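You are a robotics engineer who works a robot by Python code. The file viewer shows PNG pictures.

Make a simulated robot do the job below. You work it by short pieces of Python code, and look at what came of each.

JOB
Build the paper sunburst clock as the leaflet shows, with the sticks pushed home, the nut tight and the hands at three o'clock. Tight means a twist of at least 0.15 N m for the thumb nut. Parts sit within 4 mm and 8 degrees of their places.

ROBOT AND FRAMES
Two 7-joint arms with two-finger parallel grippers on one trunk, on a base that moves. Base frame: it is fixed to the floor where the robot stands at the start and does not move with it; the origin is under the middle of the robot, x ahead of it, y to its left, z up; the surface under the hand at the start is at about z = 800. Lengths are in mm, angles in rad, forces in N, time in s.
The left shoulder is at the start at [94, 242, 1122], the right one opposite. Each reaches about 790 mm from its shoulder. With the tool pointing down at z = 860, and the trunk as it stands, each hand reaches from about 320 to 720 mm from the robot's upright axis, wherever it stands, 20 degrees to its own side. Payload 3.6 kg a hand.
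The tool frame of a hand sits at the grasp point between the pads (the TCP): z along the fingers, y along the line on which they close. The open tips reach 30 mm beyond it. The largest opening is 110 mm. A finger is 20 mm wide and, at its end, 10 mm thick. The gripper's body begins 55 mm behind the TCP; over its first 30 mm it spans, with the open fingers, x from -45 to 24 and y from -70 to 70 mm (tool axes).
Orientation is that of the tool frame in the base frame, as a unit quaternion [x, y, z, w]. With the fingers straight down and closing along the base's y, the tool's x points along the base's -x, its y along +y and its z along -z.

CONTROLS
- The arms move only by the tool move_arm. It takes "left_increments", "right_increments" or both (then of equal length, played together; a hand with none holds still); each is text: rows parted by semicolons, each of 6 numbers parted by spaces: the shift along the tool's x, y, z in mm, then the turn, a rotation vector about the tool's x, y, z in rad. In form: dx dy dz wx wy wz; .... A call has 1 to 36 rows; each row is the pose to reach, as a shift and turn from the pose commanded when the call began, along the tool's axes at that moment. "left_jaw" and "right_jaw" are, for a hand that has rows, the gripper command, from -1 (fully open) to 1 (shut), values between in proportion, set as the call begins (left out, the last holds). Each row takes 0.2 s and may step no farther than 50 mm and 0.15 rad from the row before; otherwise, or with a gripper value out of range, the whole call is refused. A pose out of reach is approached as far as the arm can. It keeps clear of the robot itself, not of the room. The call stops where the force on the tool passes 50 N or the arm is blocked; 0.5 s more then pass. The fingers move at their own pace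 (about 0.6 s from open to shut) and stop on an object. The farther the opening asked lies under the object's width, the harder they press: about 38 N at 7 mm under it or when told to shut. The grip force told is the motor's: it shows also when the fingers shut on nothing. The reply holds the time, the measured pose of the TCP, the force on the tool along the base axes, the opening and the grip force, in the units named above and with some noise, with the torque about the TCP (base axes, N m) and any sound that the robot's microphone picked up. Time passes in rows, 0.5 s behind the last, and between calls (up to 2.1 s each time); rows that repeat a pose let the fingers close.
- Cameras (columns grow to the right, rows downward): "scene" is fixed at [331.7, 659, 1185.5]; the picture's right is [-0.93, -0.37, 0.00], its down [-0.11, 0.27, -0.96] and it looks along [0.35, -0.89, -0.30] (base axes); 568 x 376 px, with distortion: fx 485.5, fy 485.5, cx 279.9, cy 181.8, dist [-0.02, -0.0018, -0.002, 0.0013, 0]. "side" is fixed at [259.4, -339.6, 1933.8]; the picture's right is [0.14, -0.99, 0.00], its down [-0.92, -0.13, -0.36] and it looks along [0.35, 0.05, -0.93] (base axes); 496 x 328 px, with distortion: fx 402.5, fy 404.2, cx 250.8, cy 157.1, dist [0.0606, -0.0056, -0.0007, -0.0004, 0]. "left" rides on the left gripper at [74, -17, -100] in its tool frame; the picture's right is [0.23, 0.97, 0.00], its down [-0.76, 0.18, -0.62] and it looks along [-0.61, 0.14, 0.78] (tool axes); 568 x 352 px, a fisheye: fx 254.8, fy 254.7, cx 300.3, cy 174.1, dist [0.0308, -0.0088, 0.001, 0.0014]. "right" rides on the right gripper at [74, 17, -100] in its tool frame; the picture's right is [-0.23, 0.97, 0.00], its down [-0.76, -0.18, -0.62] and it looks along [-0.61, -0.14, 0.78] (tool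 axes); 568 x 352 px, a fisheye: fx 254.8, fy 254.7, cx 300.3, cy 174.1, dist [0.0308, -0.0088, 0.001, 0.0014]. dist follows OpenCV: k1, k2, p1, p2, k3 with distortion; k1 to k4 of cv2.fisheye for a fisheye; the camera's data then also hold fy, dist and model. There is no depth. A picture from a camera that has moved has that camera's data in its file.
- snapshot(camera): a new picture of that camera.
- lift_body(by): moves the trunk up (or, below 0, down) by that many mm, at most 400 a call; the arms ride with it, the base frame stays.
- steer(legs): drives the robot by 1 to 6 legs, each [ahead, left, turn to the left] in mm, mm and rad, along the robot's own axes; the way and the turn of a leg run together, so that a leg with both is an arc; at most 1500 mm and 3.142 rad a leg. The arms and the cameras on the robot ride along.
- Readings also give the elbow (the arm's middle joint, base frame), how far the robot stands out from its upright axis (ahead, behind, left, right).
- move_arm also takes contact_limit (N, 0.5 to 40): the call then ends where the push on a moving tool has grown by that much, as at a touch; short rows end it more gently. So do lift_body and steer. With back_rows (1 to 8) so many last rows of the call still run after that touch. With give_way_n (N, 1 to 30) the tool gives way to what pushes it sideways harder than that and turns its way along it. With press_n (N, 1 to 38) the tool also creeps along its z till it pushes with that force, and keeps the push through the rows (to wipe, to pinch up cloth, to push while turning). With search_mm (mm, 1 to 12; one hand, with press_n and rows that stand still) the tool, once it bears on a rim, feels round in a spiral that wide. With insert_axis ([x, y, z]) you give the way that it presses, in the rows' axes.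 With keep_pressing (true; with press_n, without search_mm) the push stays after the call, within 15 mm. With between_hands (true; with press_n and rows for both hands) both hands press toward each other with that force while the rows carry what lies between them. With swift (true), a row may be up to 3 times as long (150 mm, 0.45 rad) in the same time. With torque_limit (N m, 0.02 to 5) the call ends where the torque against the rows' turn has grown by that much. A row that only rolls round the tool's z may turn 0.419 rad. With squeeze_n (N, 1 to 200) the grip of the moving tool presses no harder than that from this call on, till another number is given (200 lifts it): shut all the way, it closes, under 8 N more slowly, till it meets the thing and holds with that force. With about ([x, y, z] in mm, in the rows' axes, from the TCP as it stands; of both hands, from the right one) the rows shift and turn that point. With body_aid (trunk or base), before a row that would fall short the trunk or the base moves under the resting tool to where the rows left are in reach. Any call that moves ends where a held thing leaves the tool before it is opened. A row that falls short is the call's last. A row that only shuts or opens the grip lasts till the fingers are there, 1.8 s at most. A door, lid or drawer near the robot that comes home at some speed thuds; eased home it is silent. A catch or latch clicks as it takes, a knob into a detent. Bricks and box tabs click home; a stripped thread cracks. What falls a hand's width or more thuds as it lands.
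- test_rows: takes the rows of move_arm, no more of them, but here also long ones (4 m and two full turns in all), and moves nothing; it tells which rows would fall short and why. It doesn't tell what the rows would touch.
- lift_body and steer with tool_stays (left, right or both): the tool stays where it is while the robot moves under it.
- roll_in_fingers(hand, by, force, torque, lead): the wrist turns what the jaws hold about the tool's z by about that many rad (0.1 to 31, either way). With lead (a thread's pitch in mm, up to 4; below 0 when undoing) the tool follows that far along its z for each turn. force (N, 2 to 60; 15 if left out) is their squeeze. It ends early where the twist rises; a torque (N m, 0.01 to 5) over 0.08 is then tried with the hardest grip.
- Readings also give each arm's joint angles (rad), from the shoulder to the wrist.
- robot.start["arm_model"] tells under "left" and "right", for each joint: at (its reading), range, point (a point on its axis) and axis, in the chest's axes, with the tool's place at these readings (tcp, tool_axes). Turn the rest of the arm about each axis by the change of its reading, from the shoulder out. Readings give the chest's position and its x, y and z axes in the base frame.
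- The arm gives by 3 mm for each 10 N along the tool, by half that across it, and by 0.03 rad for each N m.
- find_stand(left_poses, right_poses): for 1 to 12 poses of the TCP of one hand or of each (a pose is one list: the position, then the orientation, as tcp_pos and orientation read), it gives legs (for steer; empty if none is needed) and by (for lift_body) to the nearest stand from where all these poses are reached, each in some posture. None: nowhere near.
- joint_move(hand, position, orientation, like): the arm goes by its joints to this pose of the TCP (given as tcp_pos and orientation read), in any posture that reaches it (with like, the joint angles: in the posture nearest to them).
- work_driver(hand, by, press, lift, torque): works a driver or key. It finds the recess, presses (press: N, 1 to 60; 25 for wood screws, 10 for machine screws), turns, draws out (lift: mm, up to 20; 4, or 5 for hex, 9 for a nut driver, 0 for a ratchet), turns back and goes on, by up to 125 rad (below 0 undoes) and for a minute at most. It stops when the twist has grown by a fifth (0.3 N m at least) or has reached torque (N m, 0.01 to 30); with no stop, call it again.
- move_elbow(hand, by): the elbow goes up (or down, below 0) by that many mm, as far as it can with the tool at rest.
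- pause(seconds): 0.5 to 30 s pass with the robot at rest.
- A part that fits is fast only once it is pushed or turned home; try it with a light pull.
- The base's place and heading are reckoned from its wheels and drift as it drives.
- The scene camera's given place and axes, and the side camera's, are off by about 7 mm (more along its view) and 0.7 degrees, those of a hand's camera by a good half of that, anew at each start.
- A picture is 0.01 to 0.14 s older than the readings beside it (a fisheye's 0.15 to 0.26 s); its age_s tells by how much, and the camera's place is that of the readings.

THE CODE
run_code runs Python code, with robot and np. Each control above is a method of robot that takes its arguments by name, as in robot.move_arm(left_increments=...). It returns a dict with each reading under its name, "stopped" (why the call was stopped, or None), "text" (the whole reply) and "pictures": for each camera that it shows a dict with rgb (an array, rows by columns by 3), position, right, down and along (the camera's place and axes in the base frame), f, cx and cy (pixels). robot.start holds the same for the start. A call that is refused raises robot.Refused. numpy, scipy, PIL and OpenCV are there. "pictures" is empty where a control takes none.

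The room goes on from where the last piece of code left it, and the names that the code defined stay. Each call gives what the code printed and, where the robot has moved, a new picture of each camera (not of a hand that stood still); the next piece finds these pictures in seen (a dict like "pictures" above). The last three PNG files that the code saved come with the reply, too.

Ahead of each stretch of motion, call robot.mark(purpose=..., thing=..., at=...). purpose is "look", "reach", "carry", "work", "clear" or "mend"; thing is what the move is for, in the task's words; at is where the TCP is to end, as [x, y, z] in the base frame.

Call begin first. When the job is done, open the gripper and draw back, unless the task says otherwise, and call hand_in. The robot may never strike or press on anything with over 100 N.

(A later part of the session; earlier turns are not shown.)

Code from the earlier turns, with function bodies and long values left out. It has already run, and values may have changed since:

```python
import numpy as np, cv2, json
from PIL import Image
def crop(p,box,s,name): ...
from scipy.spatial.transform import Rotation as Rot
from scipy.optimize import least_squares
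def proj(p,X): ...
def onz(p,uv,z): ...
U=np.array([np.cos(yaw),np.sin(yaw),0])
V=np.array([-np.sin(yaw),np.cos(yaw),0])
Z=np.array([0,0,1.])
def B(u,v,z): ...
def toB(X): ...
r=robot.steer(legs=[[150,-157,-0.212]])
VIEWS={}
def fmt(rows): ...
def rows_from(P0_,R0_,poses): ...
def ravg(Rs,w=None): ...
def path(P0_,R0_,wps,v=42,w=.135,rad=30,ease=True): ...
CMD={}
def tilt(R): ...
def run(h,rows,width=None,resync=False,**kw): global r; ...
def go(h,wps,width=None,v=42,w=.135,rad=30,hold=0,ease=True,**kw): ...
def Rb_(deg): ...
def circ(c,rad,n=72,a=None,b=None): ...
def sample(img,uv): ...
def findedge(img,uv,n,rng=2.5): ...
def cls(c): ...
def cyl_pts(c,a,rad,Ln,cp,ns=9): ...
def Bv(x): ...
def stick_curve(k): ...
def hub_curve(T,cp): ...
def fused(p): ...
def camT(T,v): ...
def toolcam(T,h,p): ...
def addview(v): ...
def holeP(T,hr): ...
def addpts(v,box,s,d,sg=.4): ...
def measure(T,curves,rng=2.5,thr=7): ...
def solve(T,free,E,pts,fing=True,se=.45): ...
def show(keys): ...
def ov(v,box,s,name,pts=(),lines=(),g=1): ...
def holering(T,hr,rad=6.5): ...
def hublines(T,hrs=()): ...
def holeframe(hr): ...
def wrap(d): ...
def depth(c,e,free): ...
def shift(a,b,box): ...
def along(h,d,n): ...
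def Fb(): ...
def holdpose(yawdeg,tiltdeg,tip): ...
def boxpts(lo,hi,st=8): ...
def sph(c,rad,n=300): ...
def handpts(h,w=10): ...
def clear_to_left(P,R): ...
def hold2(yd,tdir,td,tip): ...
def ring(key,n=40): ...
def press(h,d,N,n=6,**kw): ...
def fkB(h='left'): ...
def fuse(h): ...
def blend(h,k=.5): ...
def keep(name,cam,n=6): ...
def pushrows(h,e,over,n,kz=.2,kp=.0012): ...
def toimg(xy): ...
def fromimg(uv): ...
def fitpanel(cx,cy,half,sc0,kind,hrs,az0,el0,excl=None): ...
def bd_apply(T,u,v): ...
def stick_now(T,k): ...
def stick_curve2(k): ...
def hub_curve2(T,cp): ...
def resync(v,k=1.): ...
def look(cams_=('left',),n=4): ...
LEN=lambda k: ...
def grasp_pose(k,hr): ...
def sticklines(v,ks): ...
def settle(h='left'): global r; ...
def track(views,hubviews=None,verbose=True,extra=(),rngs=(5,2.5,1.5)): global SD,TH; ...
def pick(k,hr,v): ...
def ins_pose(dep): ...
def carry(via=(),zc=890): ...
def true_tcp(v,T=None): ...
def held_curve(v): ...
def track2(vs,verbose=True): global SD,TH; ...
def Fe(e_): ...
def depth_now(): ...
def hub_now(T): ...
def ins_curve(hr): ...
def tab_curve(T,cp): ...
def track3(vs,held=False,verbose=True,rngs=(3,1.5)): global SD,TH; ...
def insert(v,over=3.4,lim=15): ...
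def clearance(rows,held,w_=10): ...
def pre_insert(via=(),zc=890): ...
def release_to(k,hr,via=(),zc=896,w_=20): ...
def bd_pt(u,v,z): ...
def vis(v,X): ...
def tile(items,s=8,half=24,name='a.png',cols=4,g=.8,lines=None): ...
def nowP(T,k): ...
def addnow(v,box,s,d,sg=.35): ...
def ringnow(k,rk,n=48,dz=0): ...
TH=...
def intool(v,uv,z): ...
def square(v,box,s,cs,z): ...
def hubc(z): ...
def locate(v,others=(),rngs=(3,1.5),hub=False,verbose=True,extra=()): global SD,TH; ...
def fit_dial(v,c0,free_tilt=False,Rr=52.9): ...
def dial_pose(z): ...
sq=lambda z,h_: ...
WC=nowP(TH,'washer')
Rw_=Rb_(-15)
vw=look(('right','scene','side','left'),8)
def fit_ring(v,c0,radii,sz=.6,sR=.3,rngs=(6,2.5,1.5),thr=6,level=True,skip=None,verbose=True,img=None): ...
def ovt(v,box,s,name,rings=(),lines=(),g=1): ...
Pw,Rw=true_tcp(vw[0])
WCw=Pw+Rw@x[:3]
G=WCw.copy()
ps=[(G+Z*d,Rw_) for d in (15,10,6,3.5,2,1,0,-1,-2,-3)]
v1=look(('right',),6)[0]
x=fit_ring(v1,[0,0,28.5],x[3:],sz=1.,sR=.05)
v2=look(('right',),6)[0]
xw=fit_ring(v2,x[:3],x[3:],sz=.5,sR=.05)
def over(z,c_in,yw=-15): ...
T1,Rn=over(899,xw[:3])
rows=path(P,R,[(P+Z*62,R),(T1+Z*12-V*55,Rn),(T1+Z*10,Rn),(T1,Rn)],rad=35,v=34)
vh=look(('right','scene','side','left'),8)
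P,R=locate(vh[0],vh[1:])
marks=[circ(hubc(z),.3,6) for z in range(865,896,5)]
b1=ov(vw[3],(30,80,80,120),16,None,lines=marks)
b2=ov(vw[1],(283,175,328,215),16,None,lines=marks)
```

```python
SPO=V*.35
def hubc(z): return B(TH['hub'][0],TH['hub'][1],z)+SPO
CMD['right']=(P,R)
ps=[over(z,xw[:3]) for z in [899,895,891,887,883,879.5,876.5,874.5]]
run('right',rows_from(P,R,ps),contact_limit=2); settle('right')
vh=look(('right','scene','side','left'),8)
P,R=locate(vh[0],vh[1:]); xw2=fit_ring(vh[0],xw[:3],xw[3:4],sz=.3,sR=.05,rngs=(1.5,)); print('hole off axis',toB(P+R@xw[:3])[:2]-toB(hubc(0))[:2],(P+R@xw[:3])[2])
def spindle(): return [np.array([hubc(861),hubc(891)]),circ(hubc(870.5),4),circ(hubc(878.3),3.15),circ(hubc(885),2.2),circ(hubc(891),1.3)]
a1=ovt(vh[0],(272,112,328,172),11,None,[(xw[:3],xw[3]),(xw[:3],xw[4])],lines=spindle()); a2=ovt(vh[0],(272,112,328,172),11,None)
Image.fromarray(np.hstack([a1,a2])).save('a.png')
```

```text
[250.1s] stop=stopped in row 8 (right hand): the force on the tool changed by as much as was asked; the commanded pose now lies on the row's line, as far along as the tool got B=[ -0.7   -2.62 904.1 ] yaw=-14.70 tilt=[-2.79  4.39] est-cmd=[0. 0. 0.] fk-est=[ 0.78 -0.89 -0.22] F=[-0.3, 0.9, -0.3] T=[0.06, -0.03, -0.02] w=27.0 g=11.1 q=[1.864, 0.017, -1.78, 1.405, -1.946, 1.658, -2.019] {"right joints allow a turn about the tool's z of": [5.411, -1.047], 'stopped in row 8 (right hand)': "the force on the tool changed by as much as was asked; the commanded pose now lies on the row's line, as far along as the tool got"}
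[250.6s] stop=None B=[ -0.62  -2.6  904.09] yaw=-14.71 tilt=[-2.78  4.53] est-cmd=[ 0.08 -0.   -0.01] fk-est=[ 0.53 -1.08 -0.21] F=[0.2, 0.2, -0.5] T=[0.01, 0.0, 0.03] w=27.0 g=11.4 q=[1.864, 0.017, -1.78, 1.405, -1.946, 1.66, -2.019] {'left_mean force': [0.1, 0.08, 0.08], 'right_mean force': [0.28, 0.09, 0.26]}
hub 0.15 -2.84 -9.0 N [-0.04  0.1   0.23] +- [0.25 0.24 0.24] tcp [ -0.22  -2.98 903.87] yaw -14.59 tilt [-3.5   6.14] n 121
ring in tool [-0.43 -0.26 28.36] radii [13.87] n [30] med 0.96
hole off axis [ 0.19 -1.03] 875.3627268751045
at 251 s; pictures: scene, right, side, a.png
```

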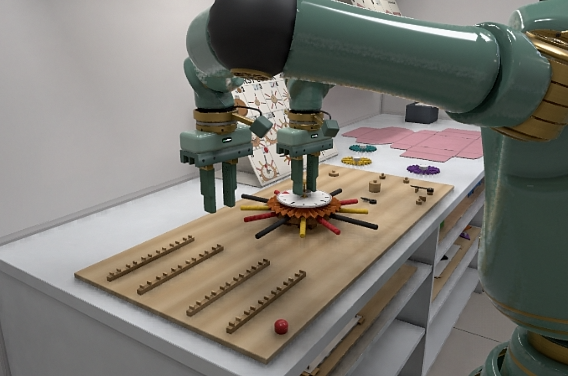

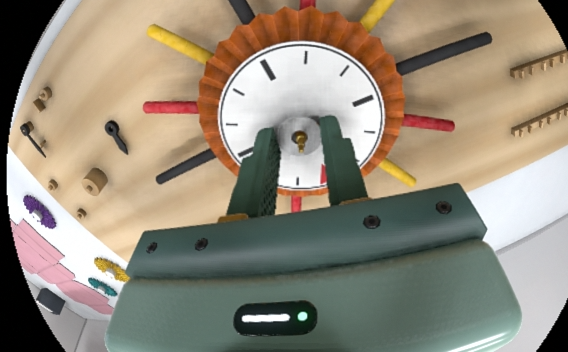

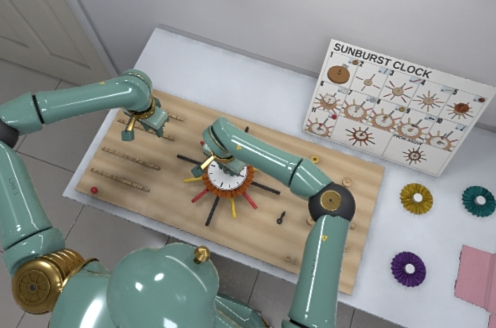

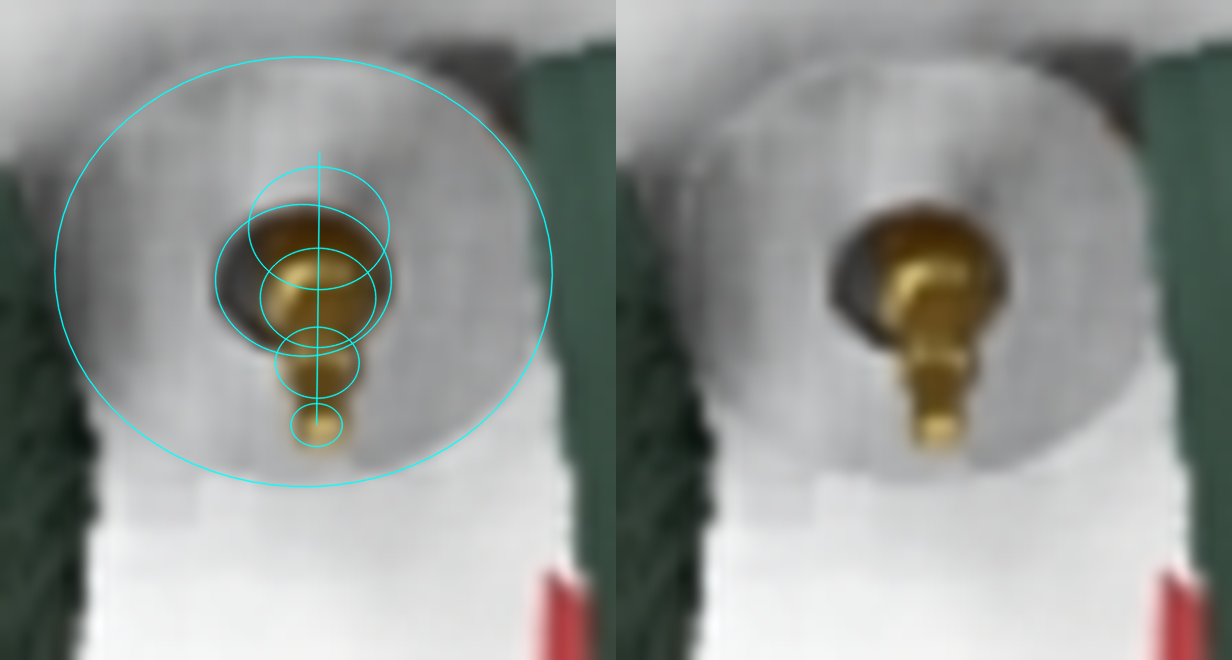

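```python
CMD['right']=(P,R); Rk=Rot.from_rotvec([.002,-.003,0]).as_matrix()@R
Q=P+R@xw[:3]+V*1.05-U*.15
ps=[(Q+Z*(z-Q[2])-Rk@xw[:3],Rk) for z in [875,874,873,872,871,869.5,868,866.5,865,863.8,863]]
run('right',rows_from(P,R,ps),contact_limit=3); settle('right')
vh=look(('right','scene','side','left'),8)
P,R=locate(vh[0],vh[1:]); print('hole off axis',toB(P+R@xw[:3])[:2]-toB(hubc(0))[:2],(P+R@xw[:3])[2])
a1=ovt(vh[0],(272,112,328,182),11,None,[(xw[:3],xw[3]),(xw[:3],xw[4])],lines=spindle()); a2=ovt(vh[0],(272,112,328,182),11,None)
Image.fromarray(np.hstack([a1,a2])).save('a.png')
```

```text
[253.2s] stop=stopped in row 10 (right hand): the force on the tool changed by as much as was asked; the commanded pose now lies on the row's line, as far along as the tool got B=[ -0.56  -1.57 894.74] yaw=-14.65 tilt=[ 0.49 -2.5 ] est-cmd=[0. 0. 0.] fk-est=[ 0.39 -0.16  0.2 ] F=[0.8, -0.3, 1.6] T=[0.01, 0.04, 0.01] w=27.0 g=11.7 q=[1.847, 0.014, -1.787, 1.407, -1.96, 1.637, -2.002] {"right joints allow a turn about the tool's z of": [5.411, -1.047], 'stopped in row 10 (right hand)': "the force on the tool changed by as much as was asked; the commanded pose now lies on the row's line, as far along as the tool got"}
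[253.7s] stop=None B=[ -0.61  -1.65 894.73] yaw=-14.66 tilt=[ 0.43 -2.38] est-cmd=[-0.07 -0.06 -0.  ] fk-est=[ 0.46 -0.14  0.2 ] F=[0.4, 0.5, 0.7] T=[-0.01, -0.01, 0.01] w=27.0 g=11.4 q=[1.847, 0.014, -1.787, 1.407, -1.96, 1.637, -2.002] {'left_mean force': [-0.42, 0.1, 0.05], 'right_mean force': [0.54, 0.38, 1.75]}
hub 0.2 -2.83 -9.9 N [ 0.02 -0.2  -0.18] +- [0.23 0.23 0.23] tcp [ -0.75  -1.47 894.76] yaw -14.60 tilt [ 0.29 -1.75] n 121
hole off axis [-0.19  0.62] 866.2555251300944
at 254 s; pictures: scene, right, side, a.png
```

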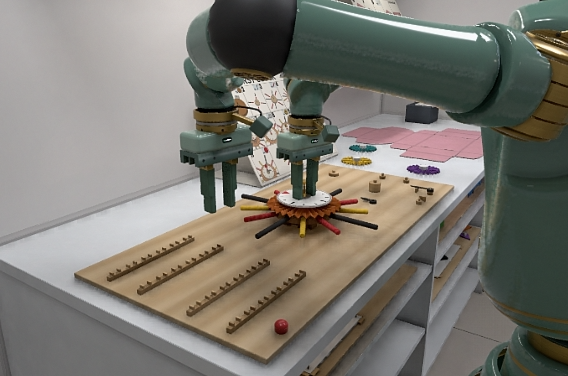

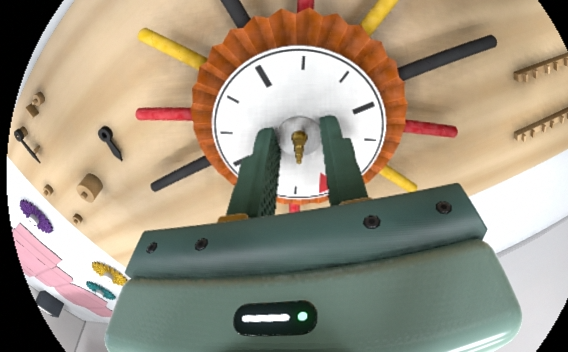

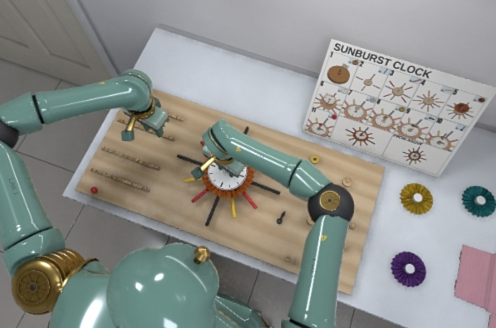

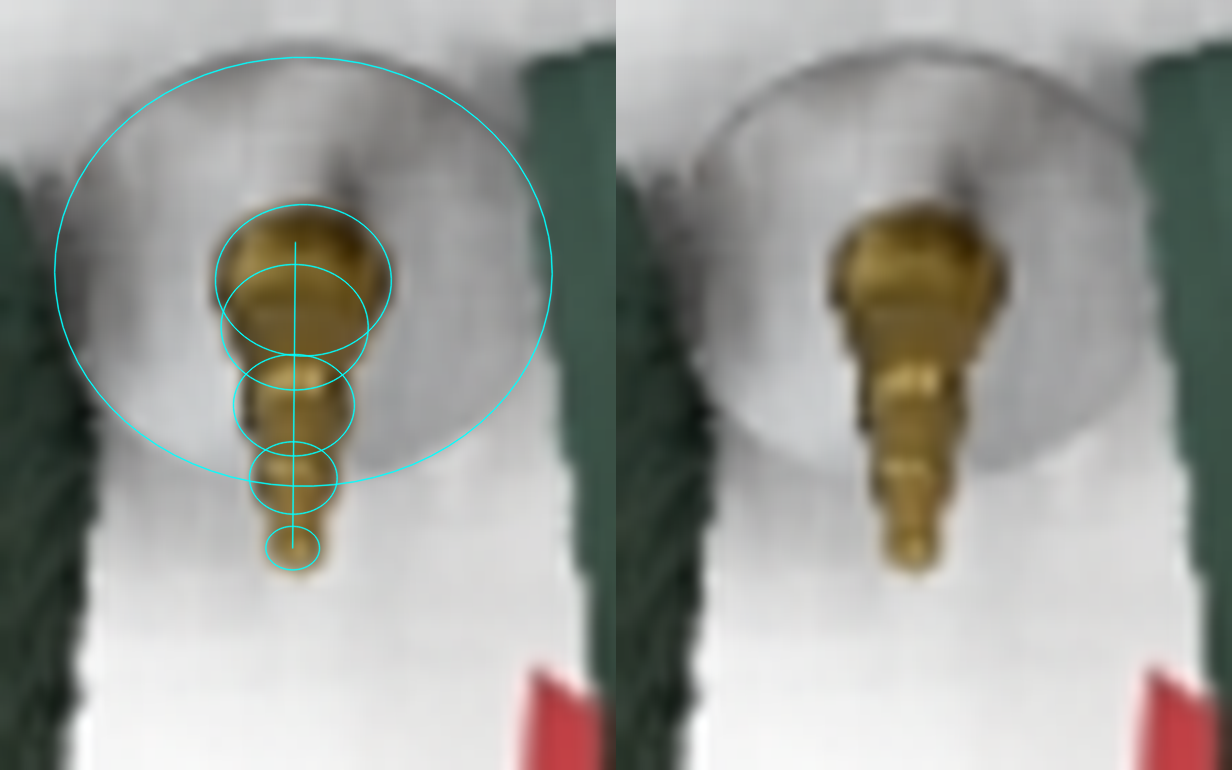

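```python
def kal(v,k=.45):
    h=VIEWS[v]['cam']; P,R=true_tcp(v); CMD[h]=(CMD[h][0]+k*(P-CMD[h][0]),ravg([CMD[h][1],R],[1-k*.8,k*.8]))
CMD['right']=(P-Z*.5,R); P,R=CMD['right']
NC=nowP(TH,'nut'); Rn_=Rb_(-15)
rows=rows_from(P,R,[(P+Z*.3,R),(P+Z*1.5,R)]); Pa=P+Z*1.5
rr_=path(Pa,R,[(Pa+Z*48,R),(NC+Z*115-U*25+V*25,Rn_),(NC+Z*46,Rn_)],rad=25)
rows+=[np.r_[x[:3]+rows[-1][:3],x[3:]] for x in rr_]
print(robot.test_rows(right_increments=fmt(rows))['text'][:200])
robot.mark(purpose='reach',thing='thumb nut',at=list(NC+Z*26))
run('right',rows,width=35); settle('right')
vn=look(('right','scene','side','left'),8)
Pw,Rw=true_tcp(vn[0]); x=fit_ring(vn[0],Rw.T@(NC-Pw),[11.8,4.0],sR=.6); NCw=Pw+Rw@x[:3]; print(toB(NCw))
a1=ovt(vn[0],(268,88,332,150),10,None,[(x[:3],x[3]),(x[:3],x[4])]); a2=ovt(vn[0],(268,88,332,150),10,None)
Image.fromarray(np.hstack([a1,a2])).save('a.png')
crop(VIEWS[vn[3]],(25,60,105,130),11,'b.png')
```

```text
every row is in reach
[256.6s] stop=None B=[ 135.54 -226.9   861.56] yaw=-15.21 tilt=[4.94 1.81] est-cmd=[-1.93 -1.62 -0.72] fk-est=[ 0.91 -0.43  0.16] F=[-0.2, -0.6, -0.2] T=[0.03, -0.02, -0.01] w=35.0 g=0.0 q=[1.803, 0.37, -1.892, 1.093, -1.854, 1.555, -2.639] {"right joints allow a turn about the tool's z of": [5.934, -0.349]}
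[257.4s] stop=None B=[ 135.55 -226.9   861.76] yaw=-15.21 tilt=[4.91 1.68] est-cmd=[-1.92 -1.62 -0.52] fk-est=[ 1.07 -0.13 -0.26] F=[0.6, 0.2, 0.1] T=[0.02, -0.01, 0.05] w=35.0 g=0.0 q=[1.803, 0.37, -1.892, 1.094, -1.854, 1.553, -2.637] {'left_mean force': [0.19, -0.08, -0.08], 'right_mean force': [-0.08, -0.12, 0.24]}
ring in tool [-0.78  2.03 45.4 ] radii [11.8  4. ] n [0, 0] med 0.0
[ 137.08 -224.9   816.28]
at 257 s; pictures: scene, right, side, a.png, b.png
```

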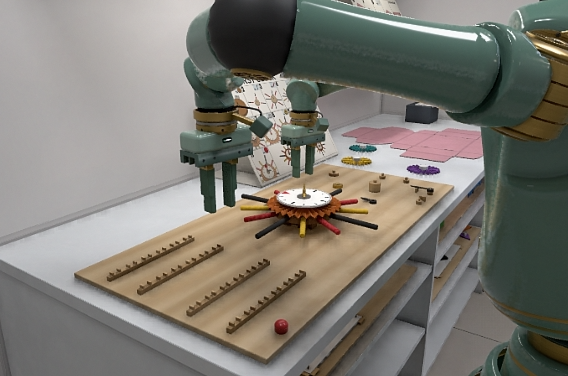

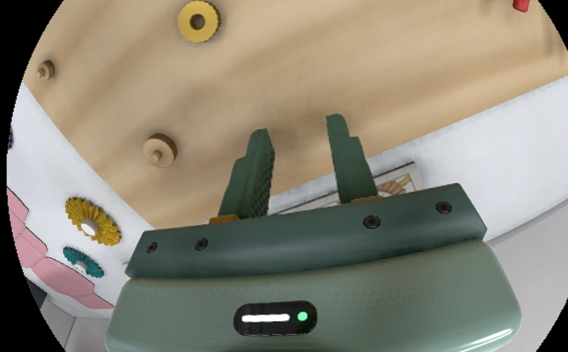

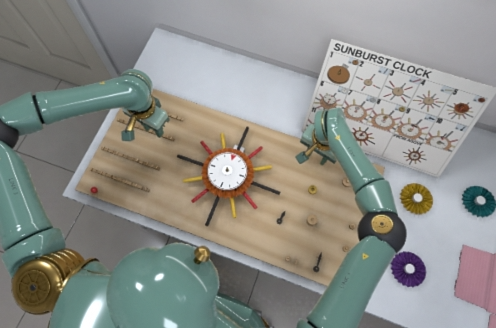

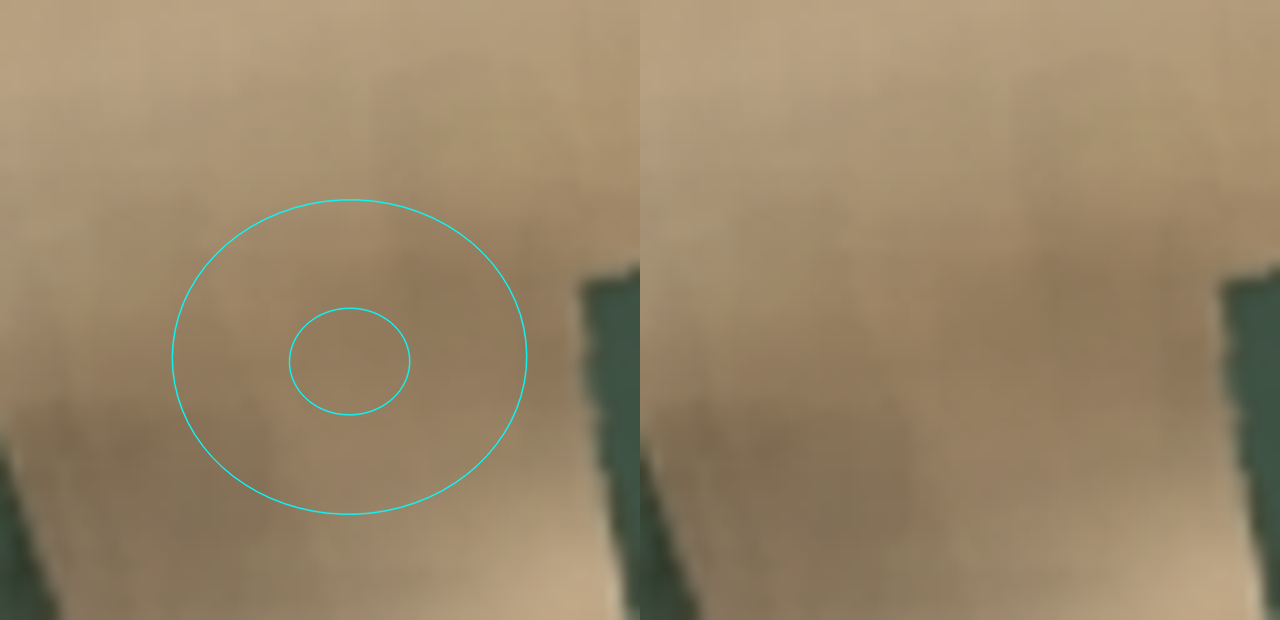

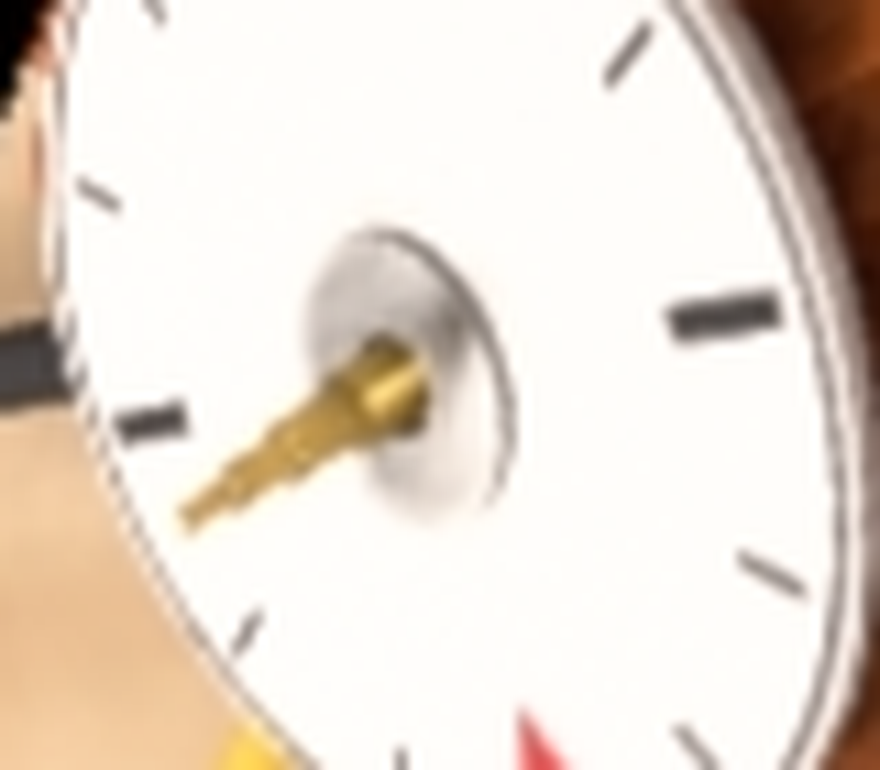

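```python
import inspect
vv=look(('right','left','scene','side'),6)
print(vv)
crop(VIEWS[vv[0]],(0,0,568,352),2,'a.png')
crop(VIEWS[vv[2]],(150,110,450,290),4,'b.png')
crop(VIEWS[vv[3]],(150,60,400,280),4,'c.png')
print(toB(CMD['right'][0]), toB(true_tcp(vv[0])[0]))
```

```text
['right80', 'left80', 'scene80', 'side80']
[ 137.08 -224.9   862.28] [ 135.91 -226.86  861.68]
at 257 s; pictures: a.png, b.png, c.png
```

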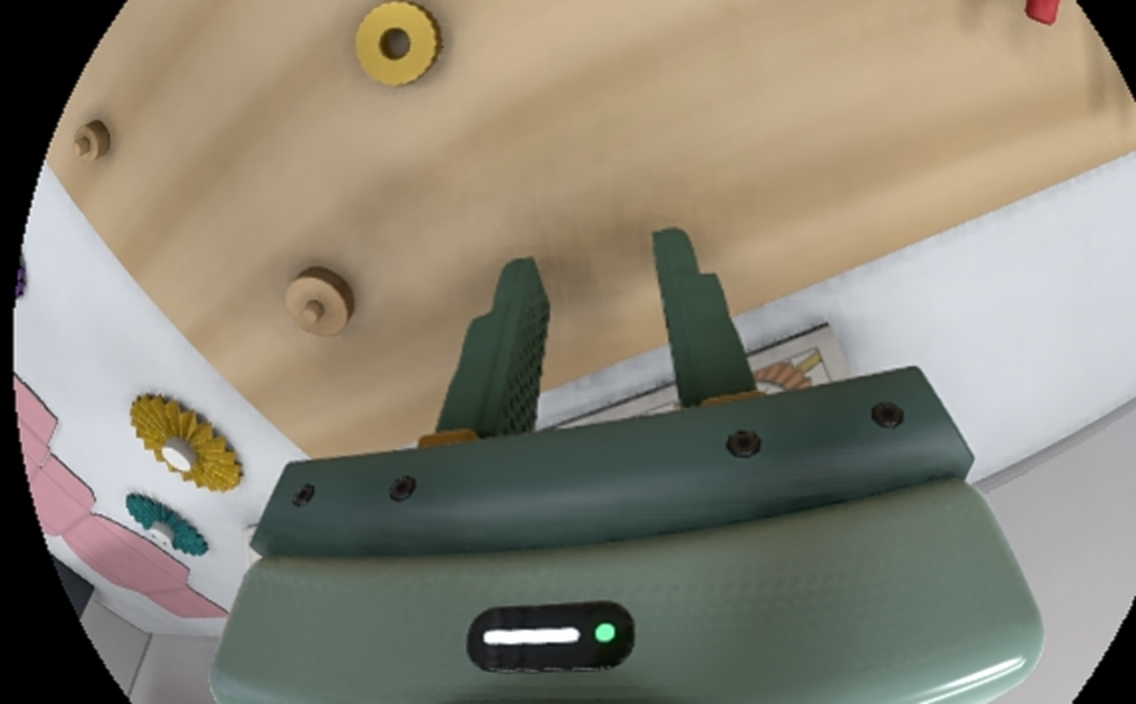

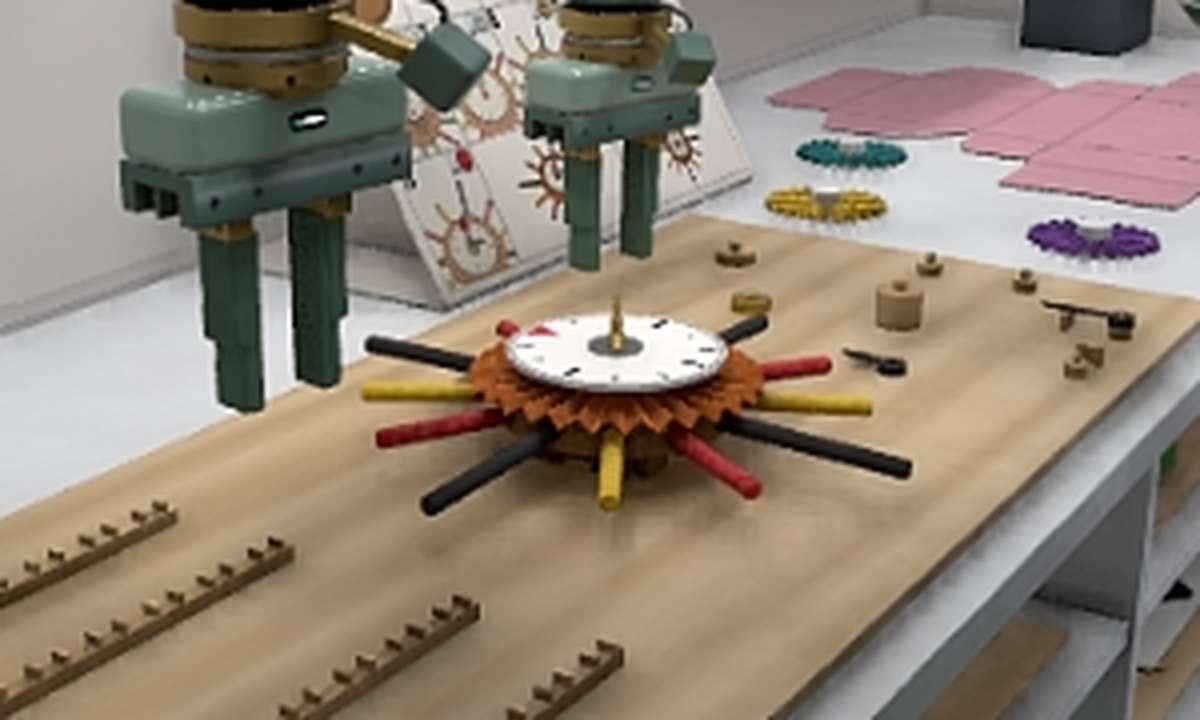

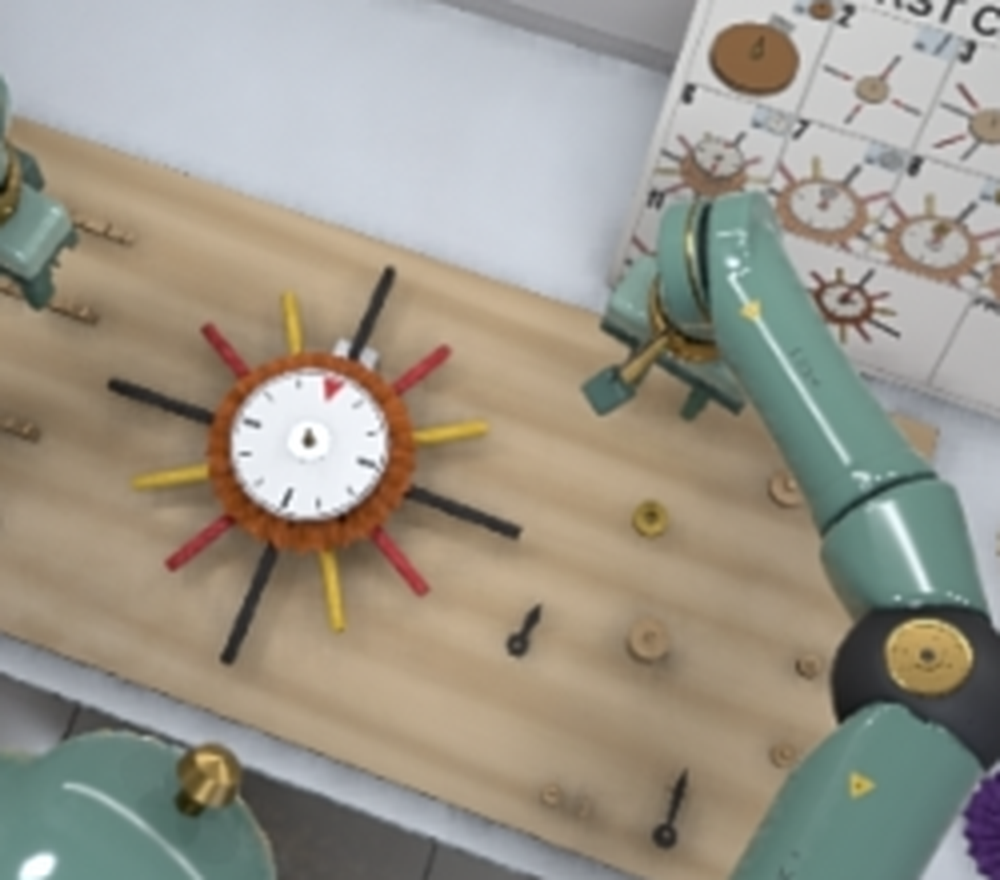

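```python
v=vv[0]
X=onz(camT(TH,v),(198,21.5),816.5); print(toB(X))
print('scene',toB(onz(camT(TH,vv[2]),(150+751/4-.4,110+299/4-.4),816.5)),'side',toB(onz(camT(TH,vv[3]),(150+650/4-.4,60+518/4-.4),816.5)))
Pw,Rw=true_tcp(v); c0=Rw.T@(X-Pw)
x=fit_ring(v,c0,[12,4],sz=.3,sR=1)
NUT=Pw+Rw@x[:3]; print(toB(NUT))
ovt(v,(165,0,235,55),12,'a.png',rings=[(x[:3],x[3]),(x[:3],x[4])],lines=[circ(NUT-6*Z,x[3])])
crop(VIEWS[v],(165,0,235,55),12,'b.png')
crop(VIEWS[vv[1]],(25,60,105,130),11,'c.png')
```

```text
[  46.5 -245.8  816.5]
scene [  45.62 -243.75  816.5 ] side [  46.2  -246.46  816.5 ]
ring in tool [ 81.45 -42.57  45.31] radii [12.58  4.89] n [48, 48] med 0.25
[  46.03 -246.36  816.5 ]
at 257 s; pictures: a.png, b.png, c.png
```

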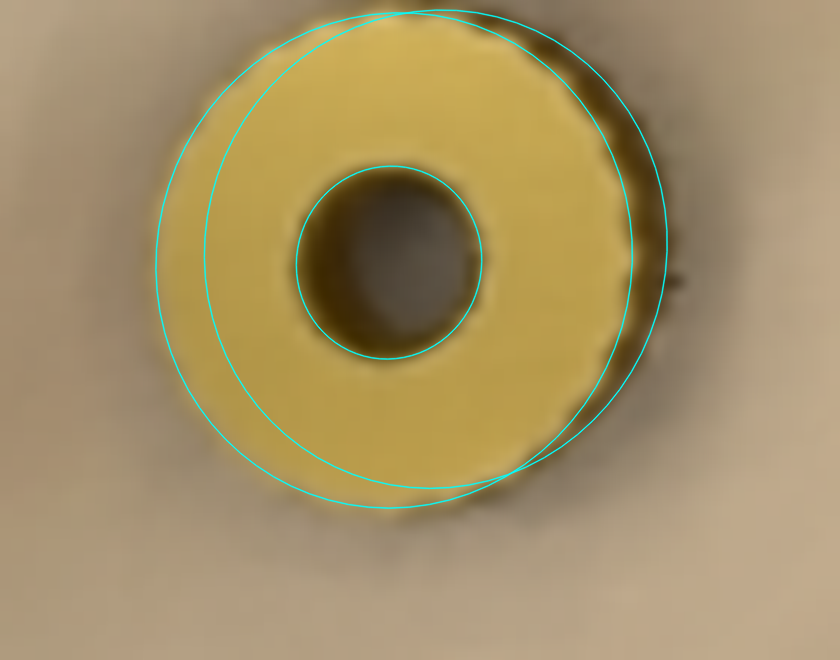

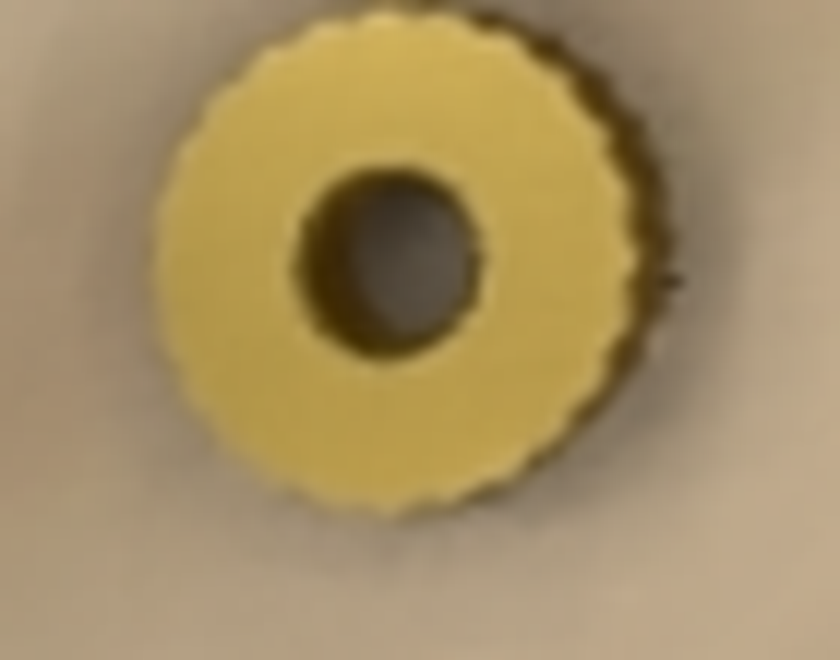

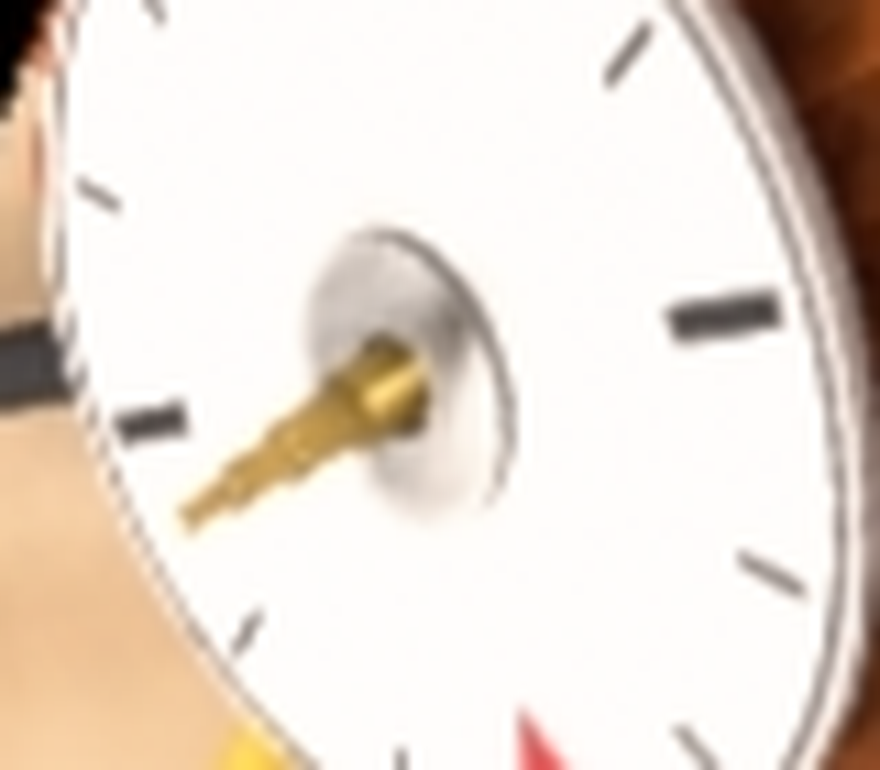

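```python
kal(vv[0],.5)
tgt=B(46.0,-246.4,853)
wps=[(tgt+4*Z,Rb_(-15)),(tgt,Rb_(-15))]
rows=path(*CMD['right'],wps,30,.135,30,True)
print(robot.test_rows(right_increments=fmt(rows))['text'][:300])
robot.mark(purpose='reach',thing='thumb nut',at=[float(a) for a in B(46.0,-246.4,842.8)])
go('right',wps,width=37,v=30,hold=1)
vn=look(('right',),4)
v=vn[0]; Pw,Rw=true_tcp(v); print(toB(Pw))
x=fit_ring(v,Rw.T@(NUT-Pw),[12.6,4.8],sz=.3,sR=.6)
print(toB(Pw+Rw@x[:3]))
ovt(v,(230,70,370,190),7,'a.png',rings=[(x[:3],x[3]),(x[:3],x[4])])
```

```text
every row is in reach
[259.1s] stop=None B=[  44.98 -247.36  852.32] yaw=-15.21 tilt=[4.78 2.64] est-cmd=[-1.2  -0.73 -0.68] fk-est=[1.36 0.62 0.8 ] F=[0.8, 0.2, -0.1] T=[-0.03, -0.01, 0.01] w=37.0 g=0.2 q=[1.824, 0.637, -1.894, 1.634, -1.986, 1.511, -2.332] {"right joints allow a turn about the tool's z of": [5.76, -0.698]}
[  45.38 -247.06  852.58]
ring in tool [ 0.44  0.91 36.08] radii [12.51  4.66] n [47, 48] med 0.44
[  45.07 -245.91  816.51]
at 259 s; pictures: scene, right, side, a.png
```

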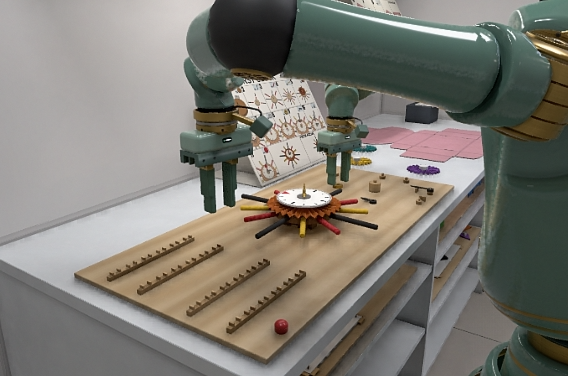

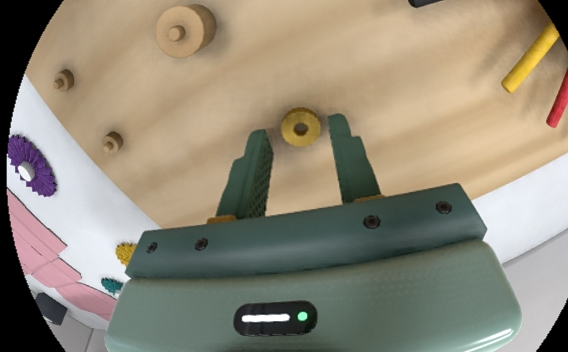

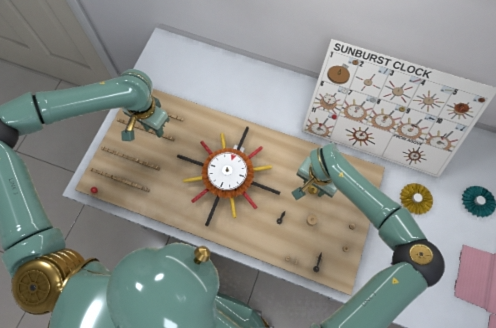

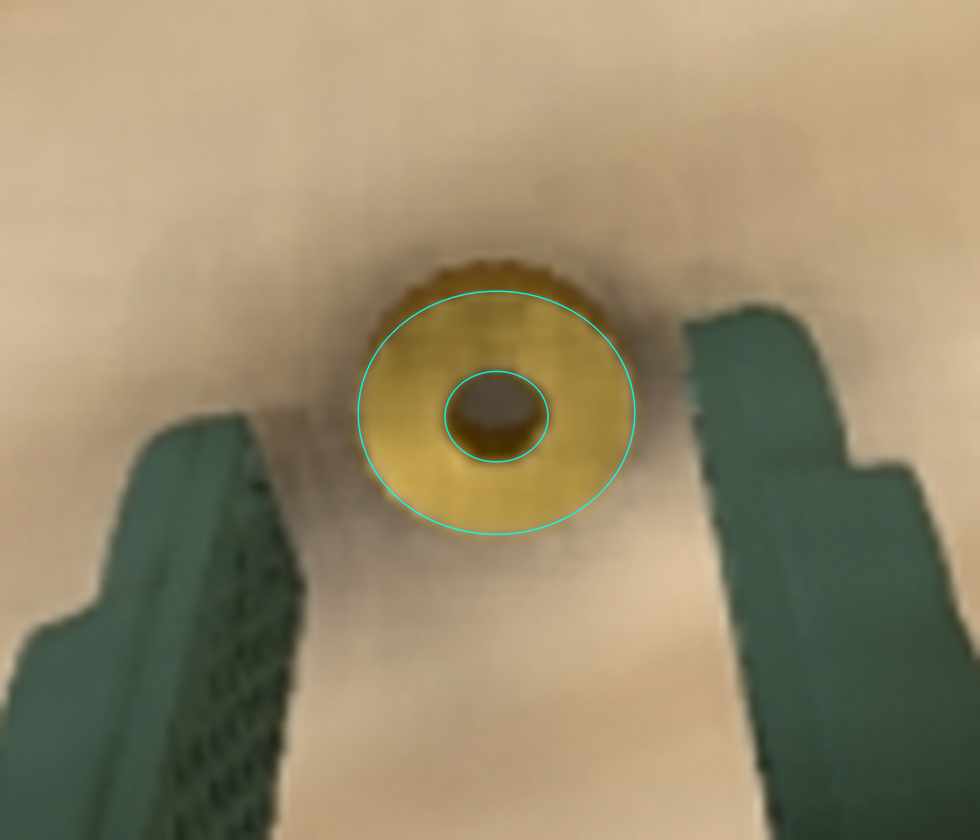

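```python
d=np.array([0.3,0.7,9.6])
rows=[np.r_[d*k,0,0,0] for k in (.5,.85,1)]
run('right',rows,contact_limit=4)
run('right',[np.zeros(6)],width=0,squeeze_n=20)
vg=look(('right',),4); v=vg[0]; Pw,Rw=true_tcp(v); print(toB(Pw))
x=fit_ring(v,[0,0,26.3],[12.5,4.7],sz=.5,sR=.3)
ovt(v,(240,80,360,185),8,'a.png',rings=[(x[:3],x[3]),(x[:3],x[4])])
```

```text
[260.2s] stop=None B=[  46.67 -246.33  844.21] yaw=-15.20 tilt=[2.73 3.82] est-cmd=[ 0.61 -0.83  0.81] fk-est=[ 0.8   0.78 -0.29] F=[-0.4, 0.3, 0.2] T=[0.01, 0.03, 0.02] w=37.0 g=0.2 q=[1.805, 0.628, -1.897, 1.62, -1.993, 1.494, -2.327] {"right joints allow a turn about the tool's z of": [5.76, -0.698]}
[261.3s] stop=None B=[  46.05 -246.07  843.74] yaw=-15.20 tilt=[0.05 4.14] est-cmd=[ 0.06 -0.45  0.34] fk-est=[ 0.48  0.23 -0.13] F=[-1.2, 0.3, -0.7] T=[0.0, -0.04, 0.01] w=24.1 g=17.5 q=[1.806, 0.628, -1.899, 1.623, -1.995, 1.497, -2.323] {'left_mean force': [0.09, -0.1, 0.11], 'right_mean force': [0.05, 0.19, 0.26], "right joints allow a turn about the tool's z of": [5.76, -0.698]}
[  46.19 -245.96  843.7 ]
ring in tool [-0.33 -0.26 26.28] radii [12.58  4.72] n [36, 48] med 0.45
at 261 s; pictures: scene, right, side, a.png
```

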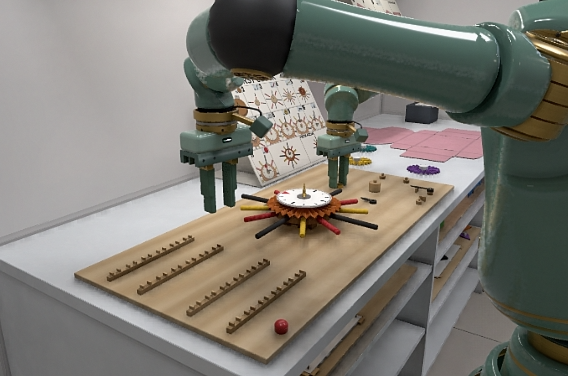

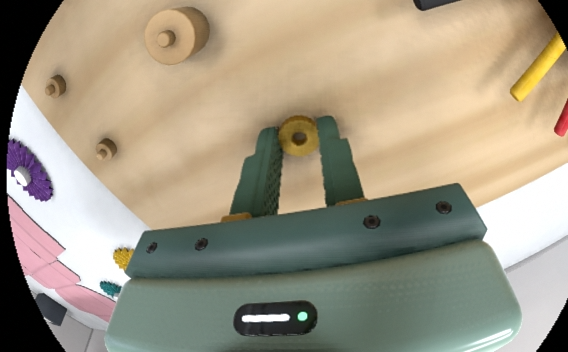

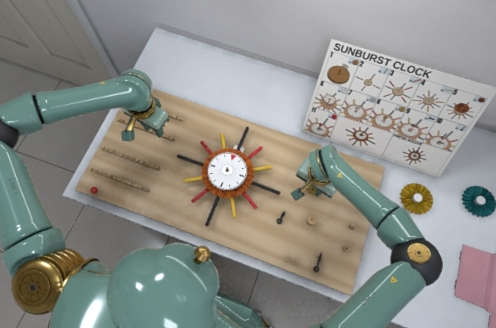

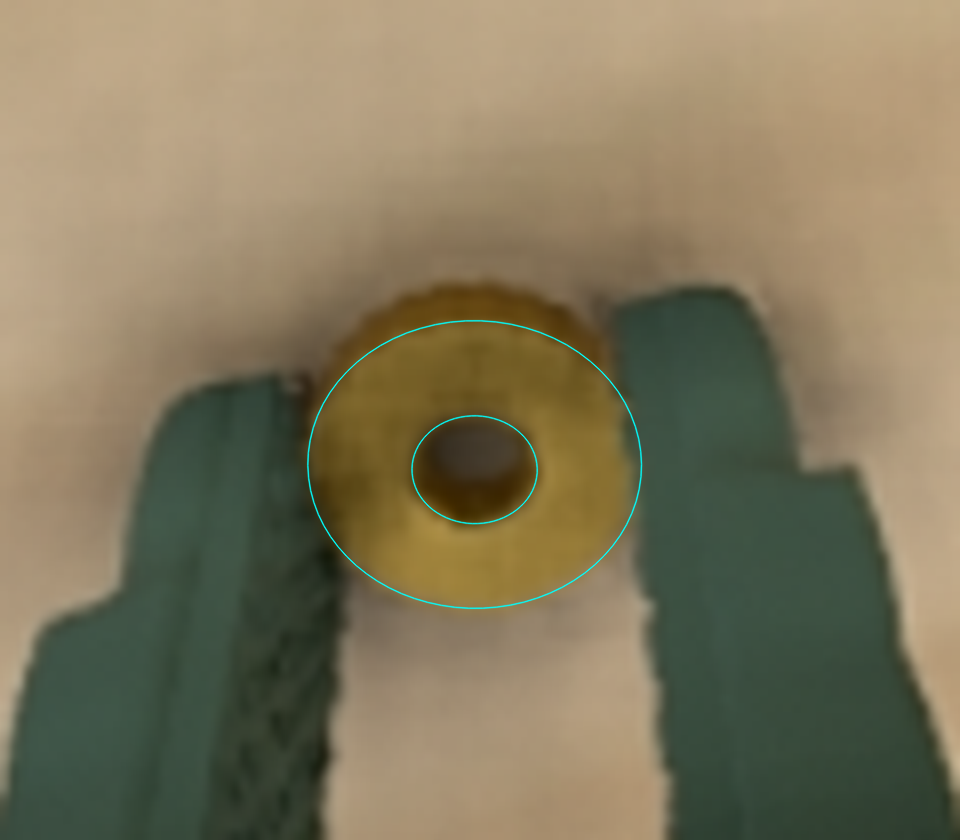

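```python
CN=np.array([-0.7,-0.25,26.9])
kal(vg[0],.4)
P0,R0=CMD['right']
Pt,Rt=over(891+4+6,CN,-15)
print(toB(Pt))
wps=[(P0+np.array([0,0,75.]),R0),(Pt+np.array([0,0,14.]),Rt),(Pt,Rt)]
rows=path(*CMD['right'],wps,40,.135,45,True)
print(np.round([toB(P0+R0@q[:3]) for q in rows],0).tolist())
robot.mark(purpose='carry',thing='thumb nut',at=[float(a) for a in over(876.5,CN,-15)[0]])
go('right',wps,v=40,rad=45,hold=1)
vh=look(('right','left','scene','side'),4); v=vh[0]
print(toB(true_tcp(v)[0]))
x=fit_ring(v,CN,[12.5,4.7],sz=.3,sR=.3)
ovt(v,(240,60,360,185),7,'a.png',rings=[(x[:3],x[3]),(x[:3],x[4])],lines=spindle())
ov(vh[1],(10,50,110,140),9,'b.png',lines=spindle())
```

```text
[ -0.42  -2.06 927.9 ]
[[46.0, -246.0, 862.0], [45.0, -243.0, 899.0], [40.0, -215.0, 921.0], [33.0, -178.0, 925.0], [26.0, -142.0, 928.0], [19.0, -106.0, 932.0], [12.0, -69.0, 935.0], [5.0, -33.0, 939.0], [1.0, -7.0, 938.0], [-0.0, -2.0, 928.0]]
[263.7s] stop=None B=[ -1.43  -1.75 926.62] yaw=-15.17 tilt=[0.08 3.65] est-cmd=[-0.93  0.52 -1.28] fk-est=[ 1.16 -0.2   1.24] F=[-0.5, 0.6, -1.1] T=[0.02, -0.04, 0.02] w=24.1 g=17.1 q=[1.916, 0.017, -1.768, 1.41, -1.908, 1.682, -2.023] {"right joints allow a turn about the tool's z of": [5.411, -0.873]}
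[ -1.04  -1.74 927.04]
ring in tool [ 0.2   0.67 26.88] radii [13.73  4.17] n [31, 31] med 2.43
at 264 s; pictures: scene, right, side, a.png, b.png
```

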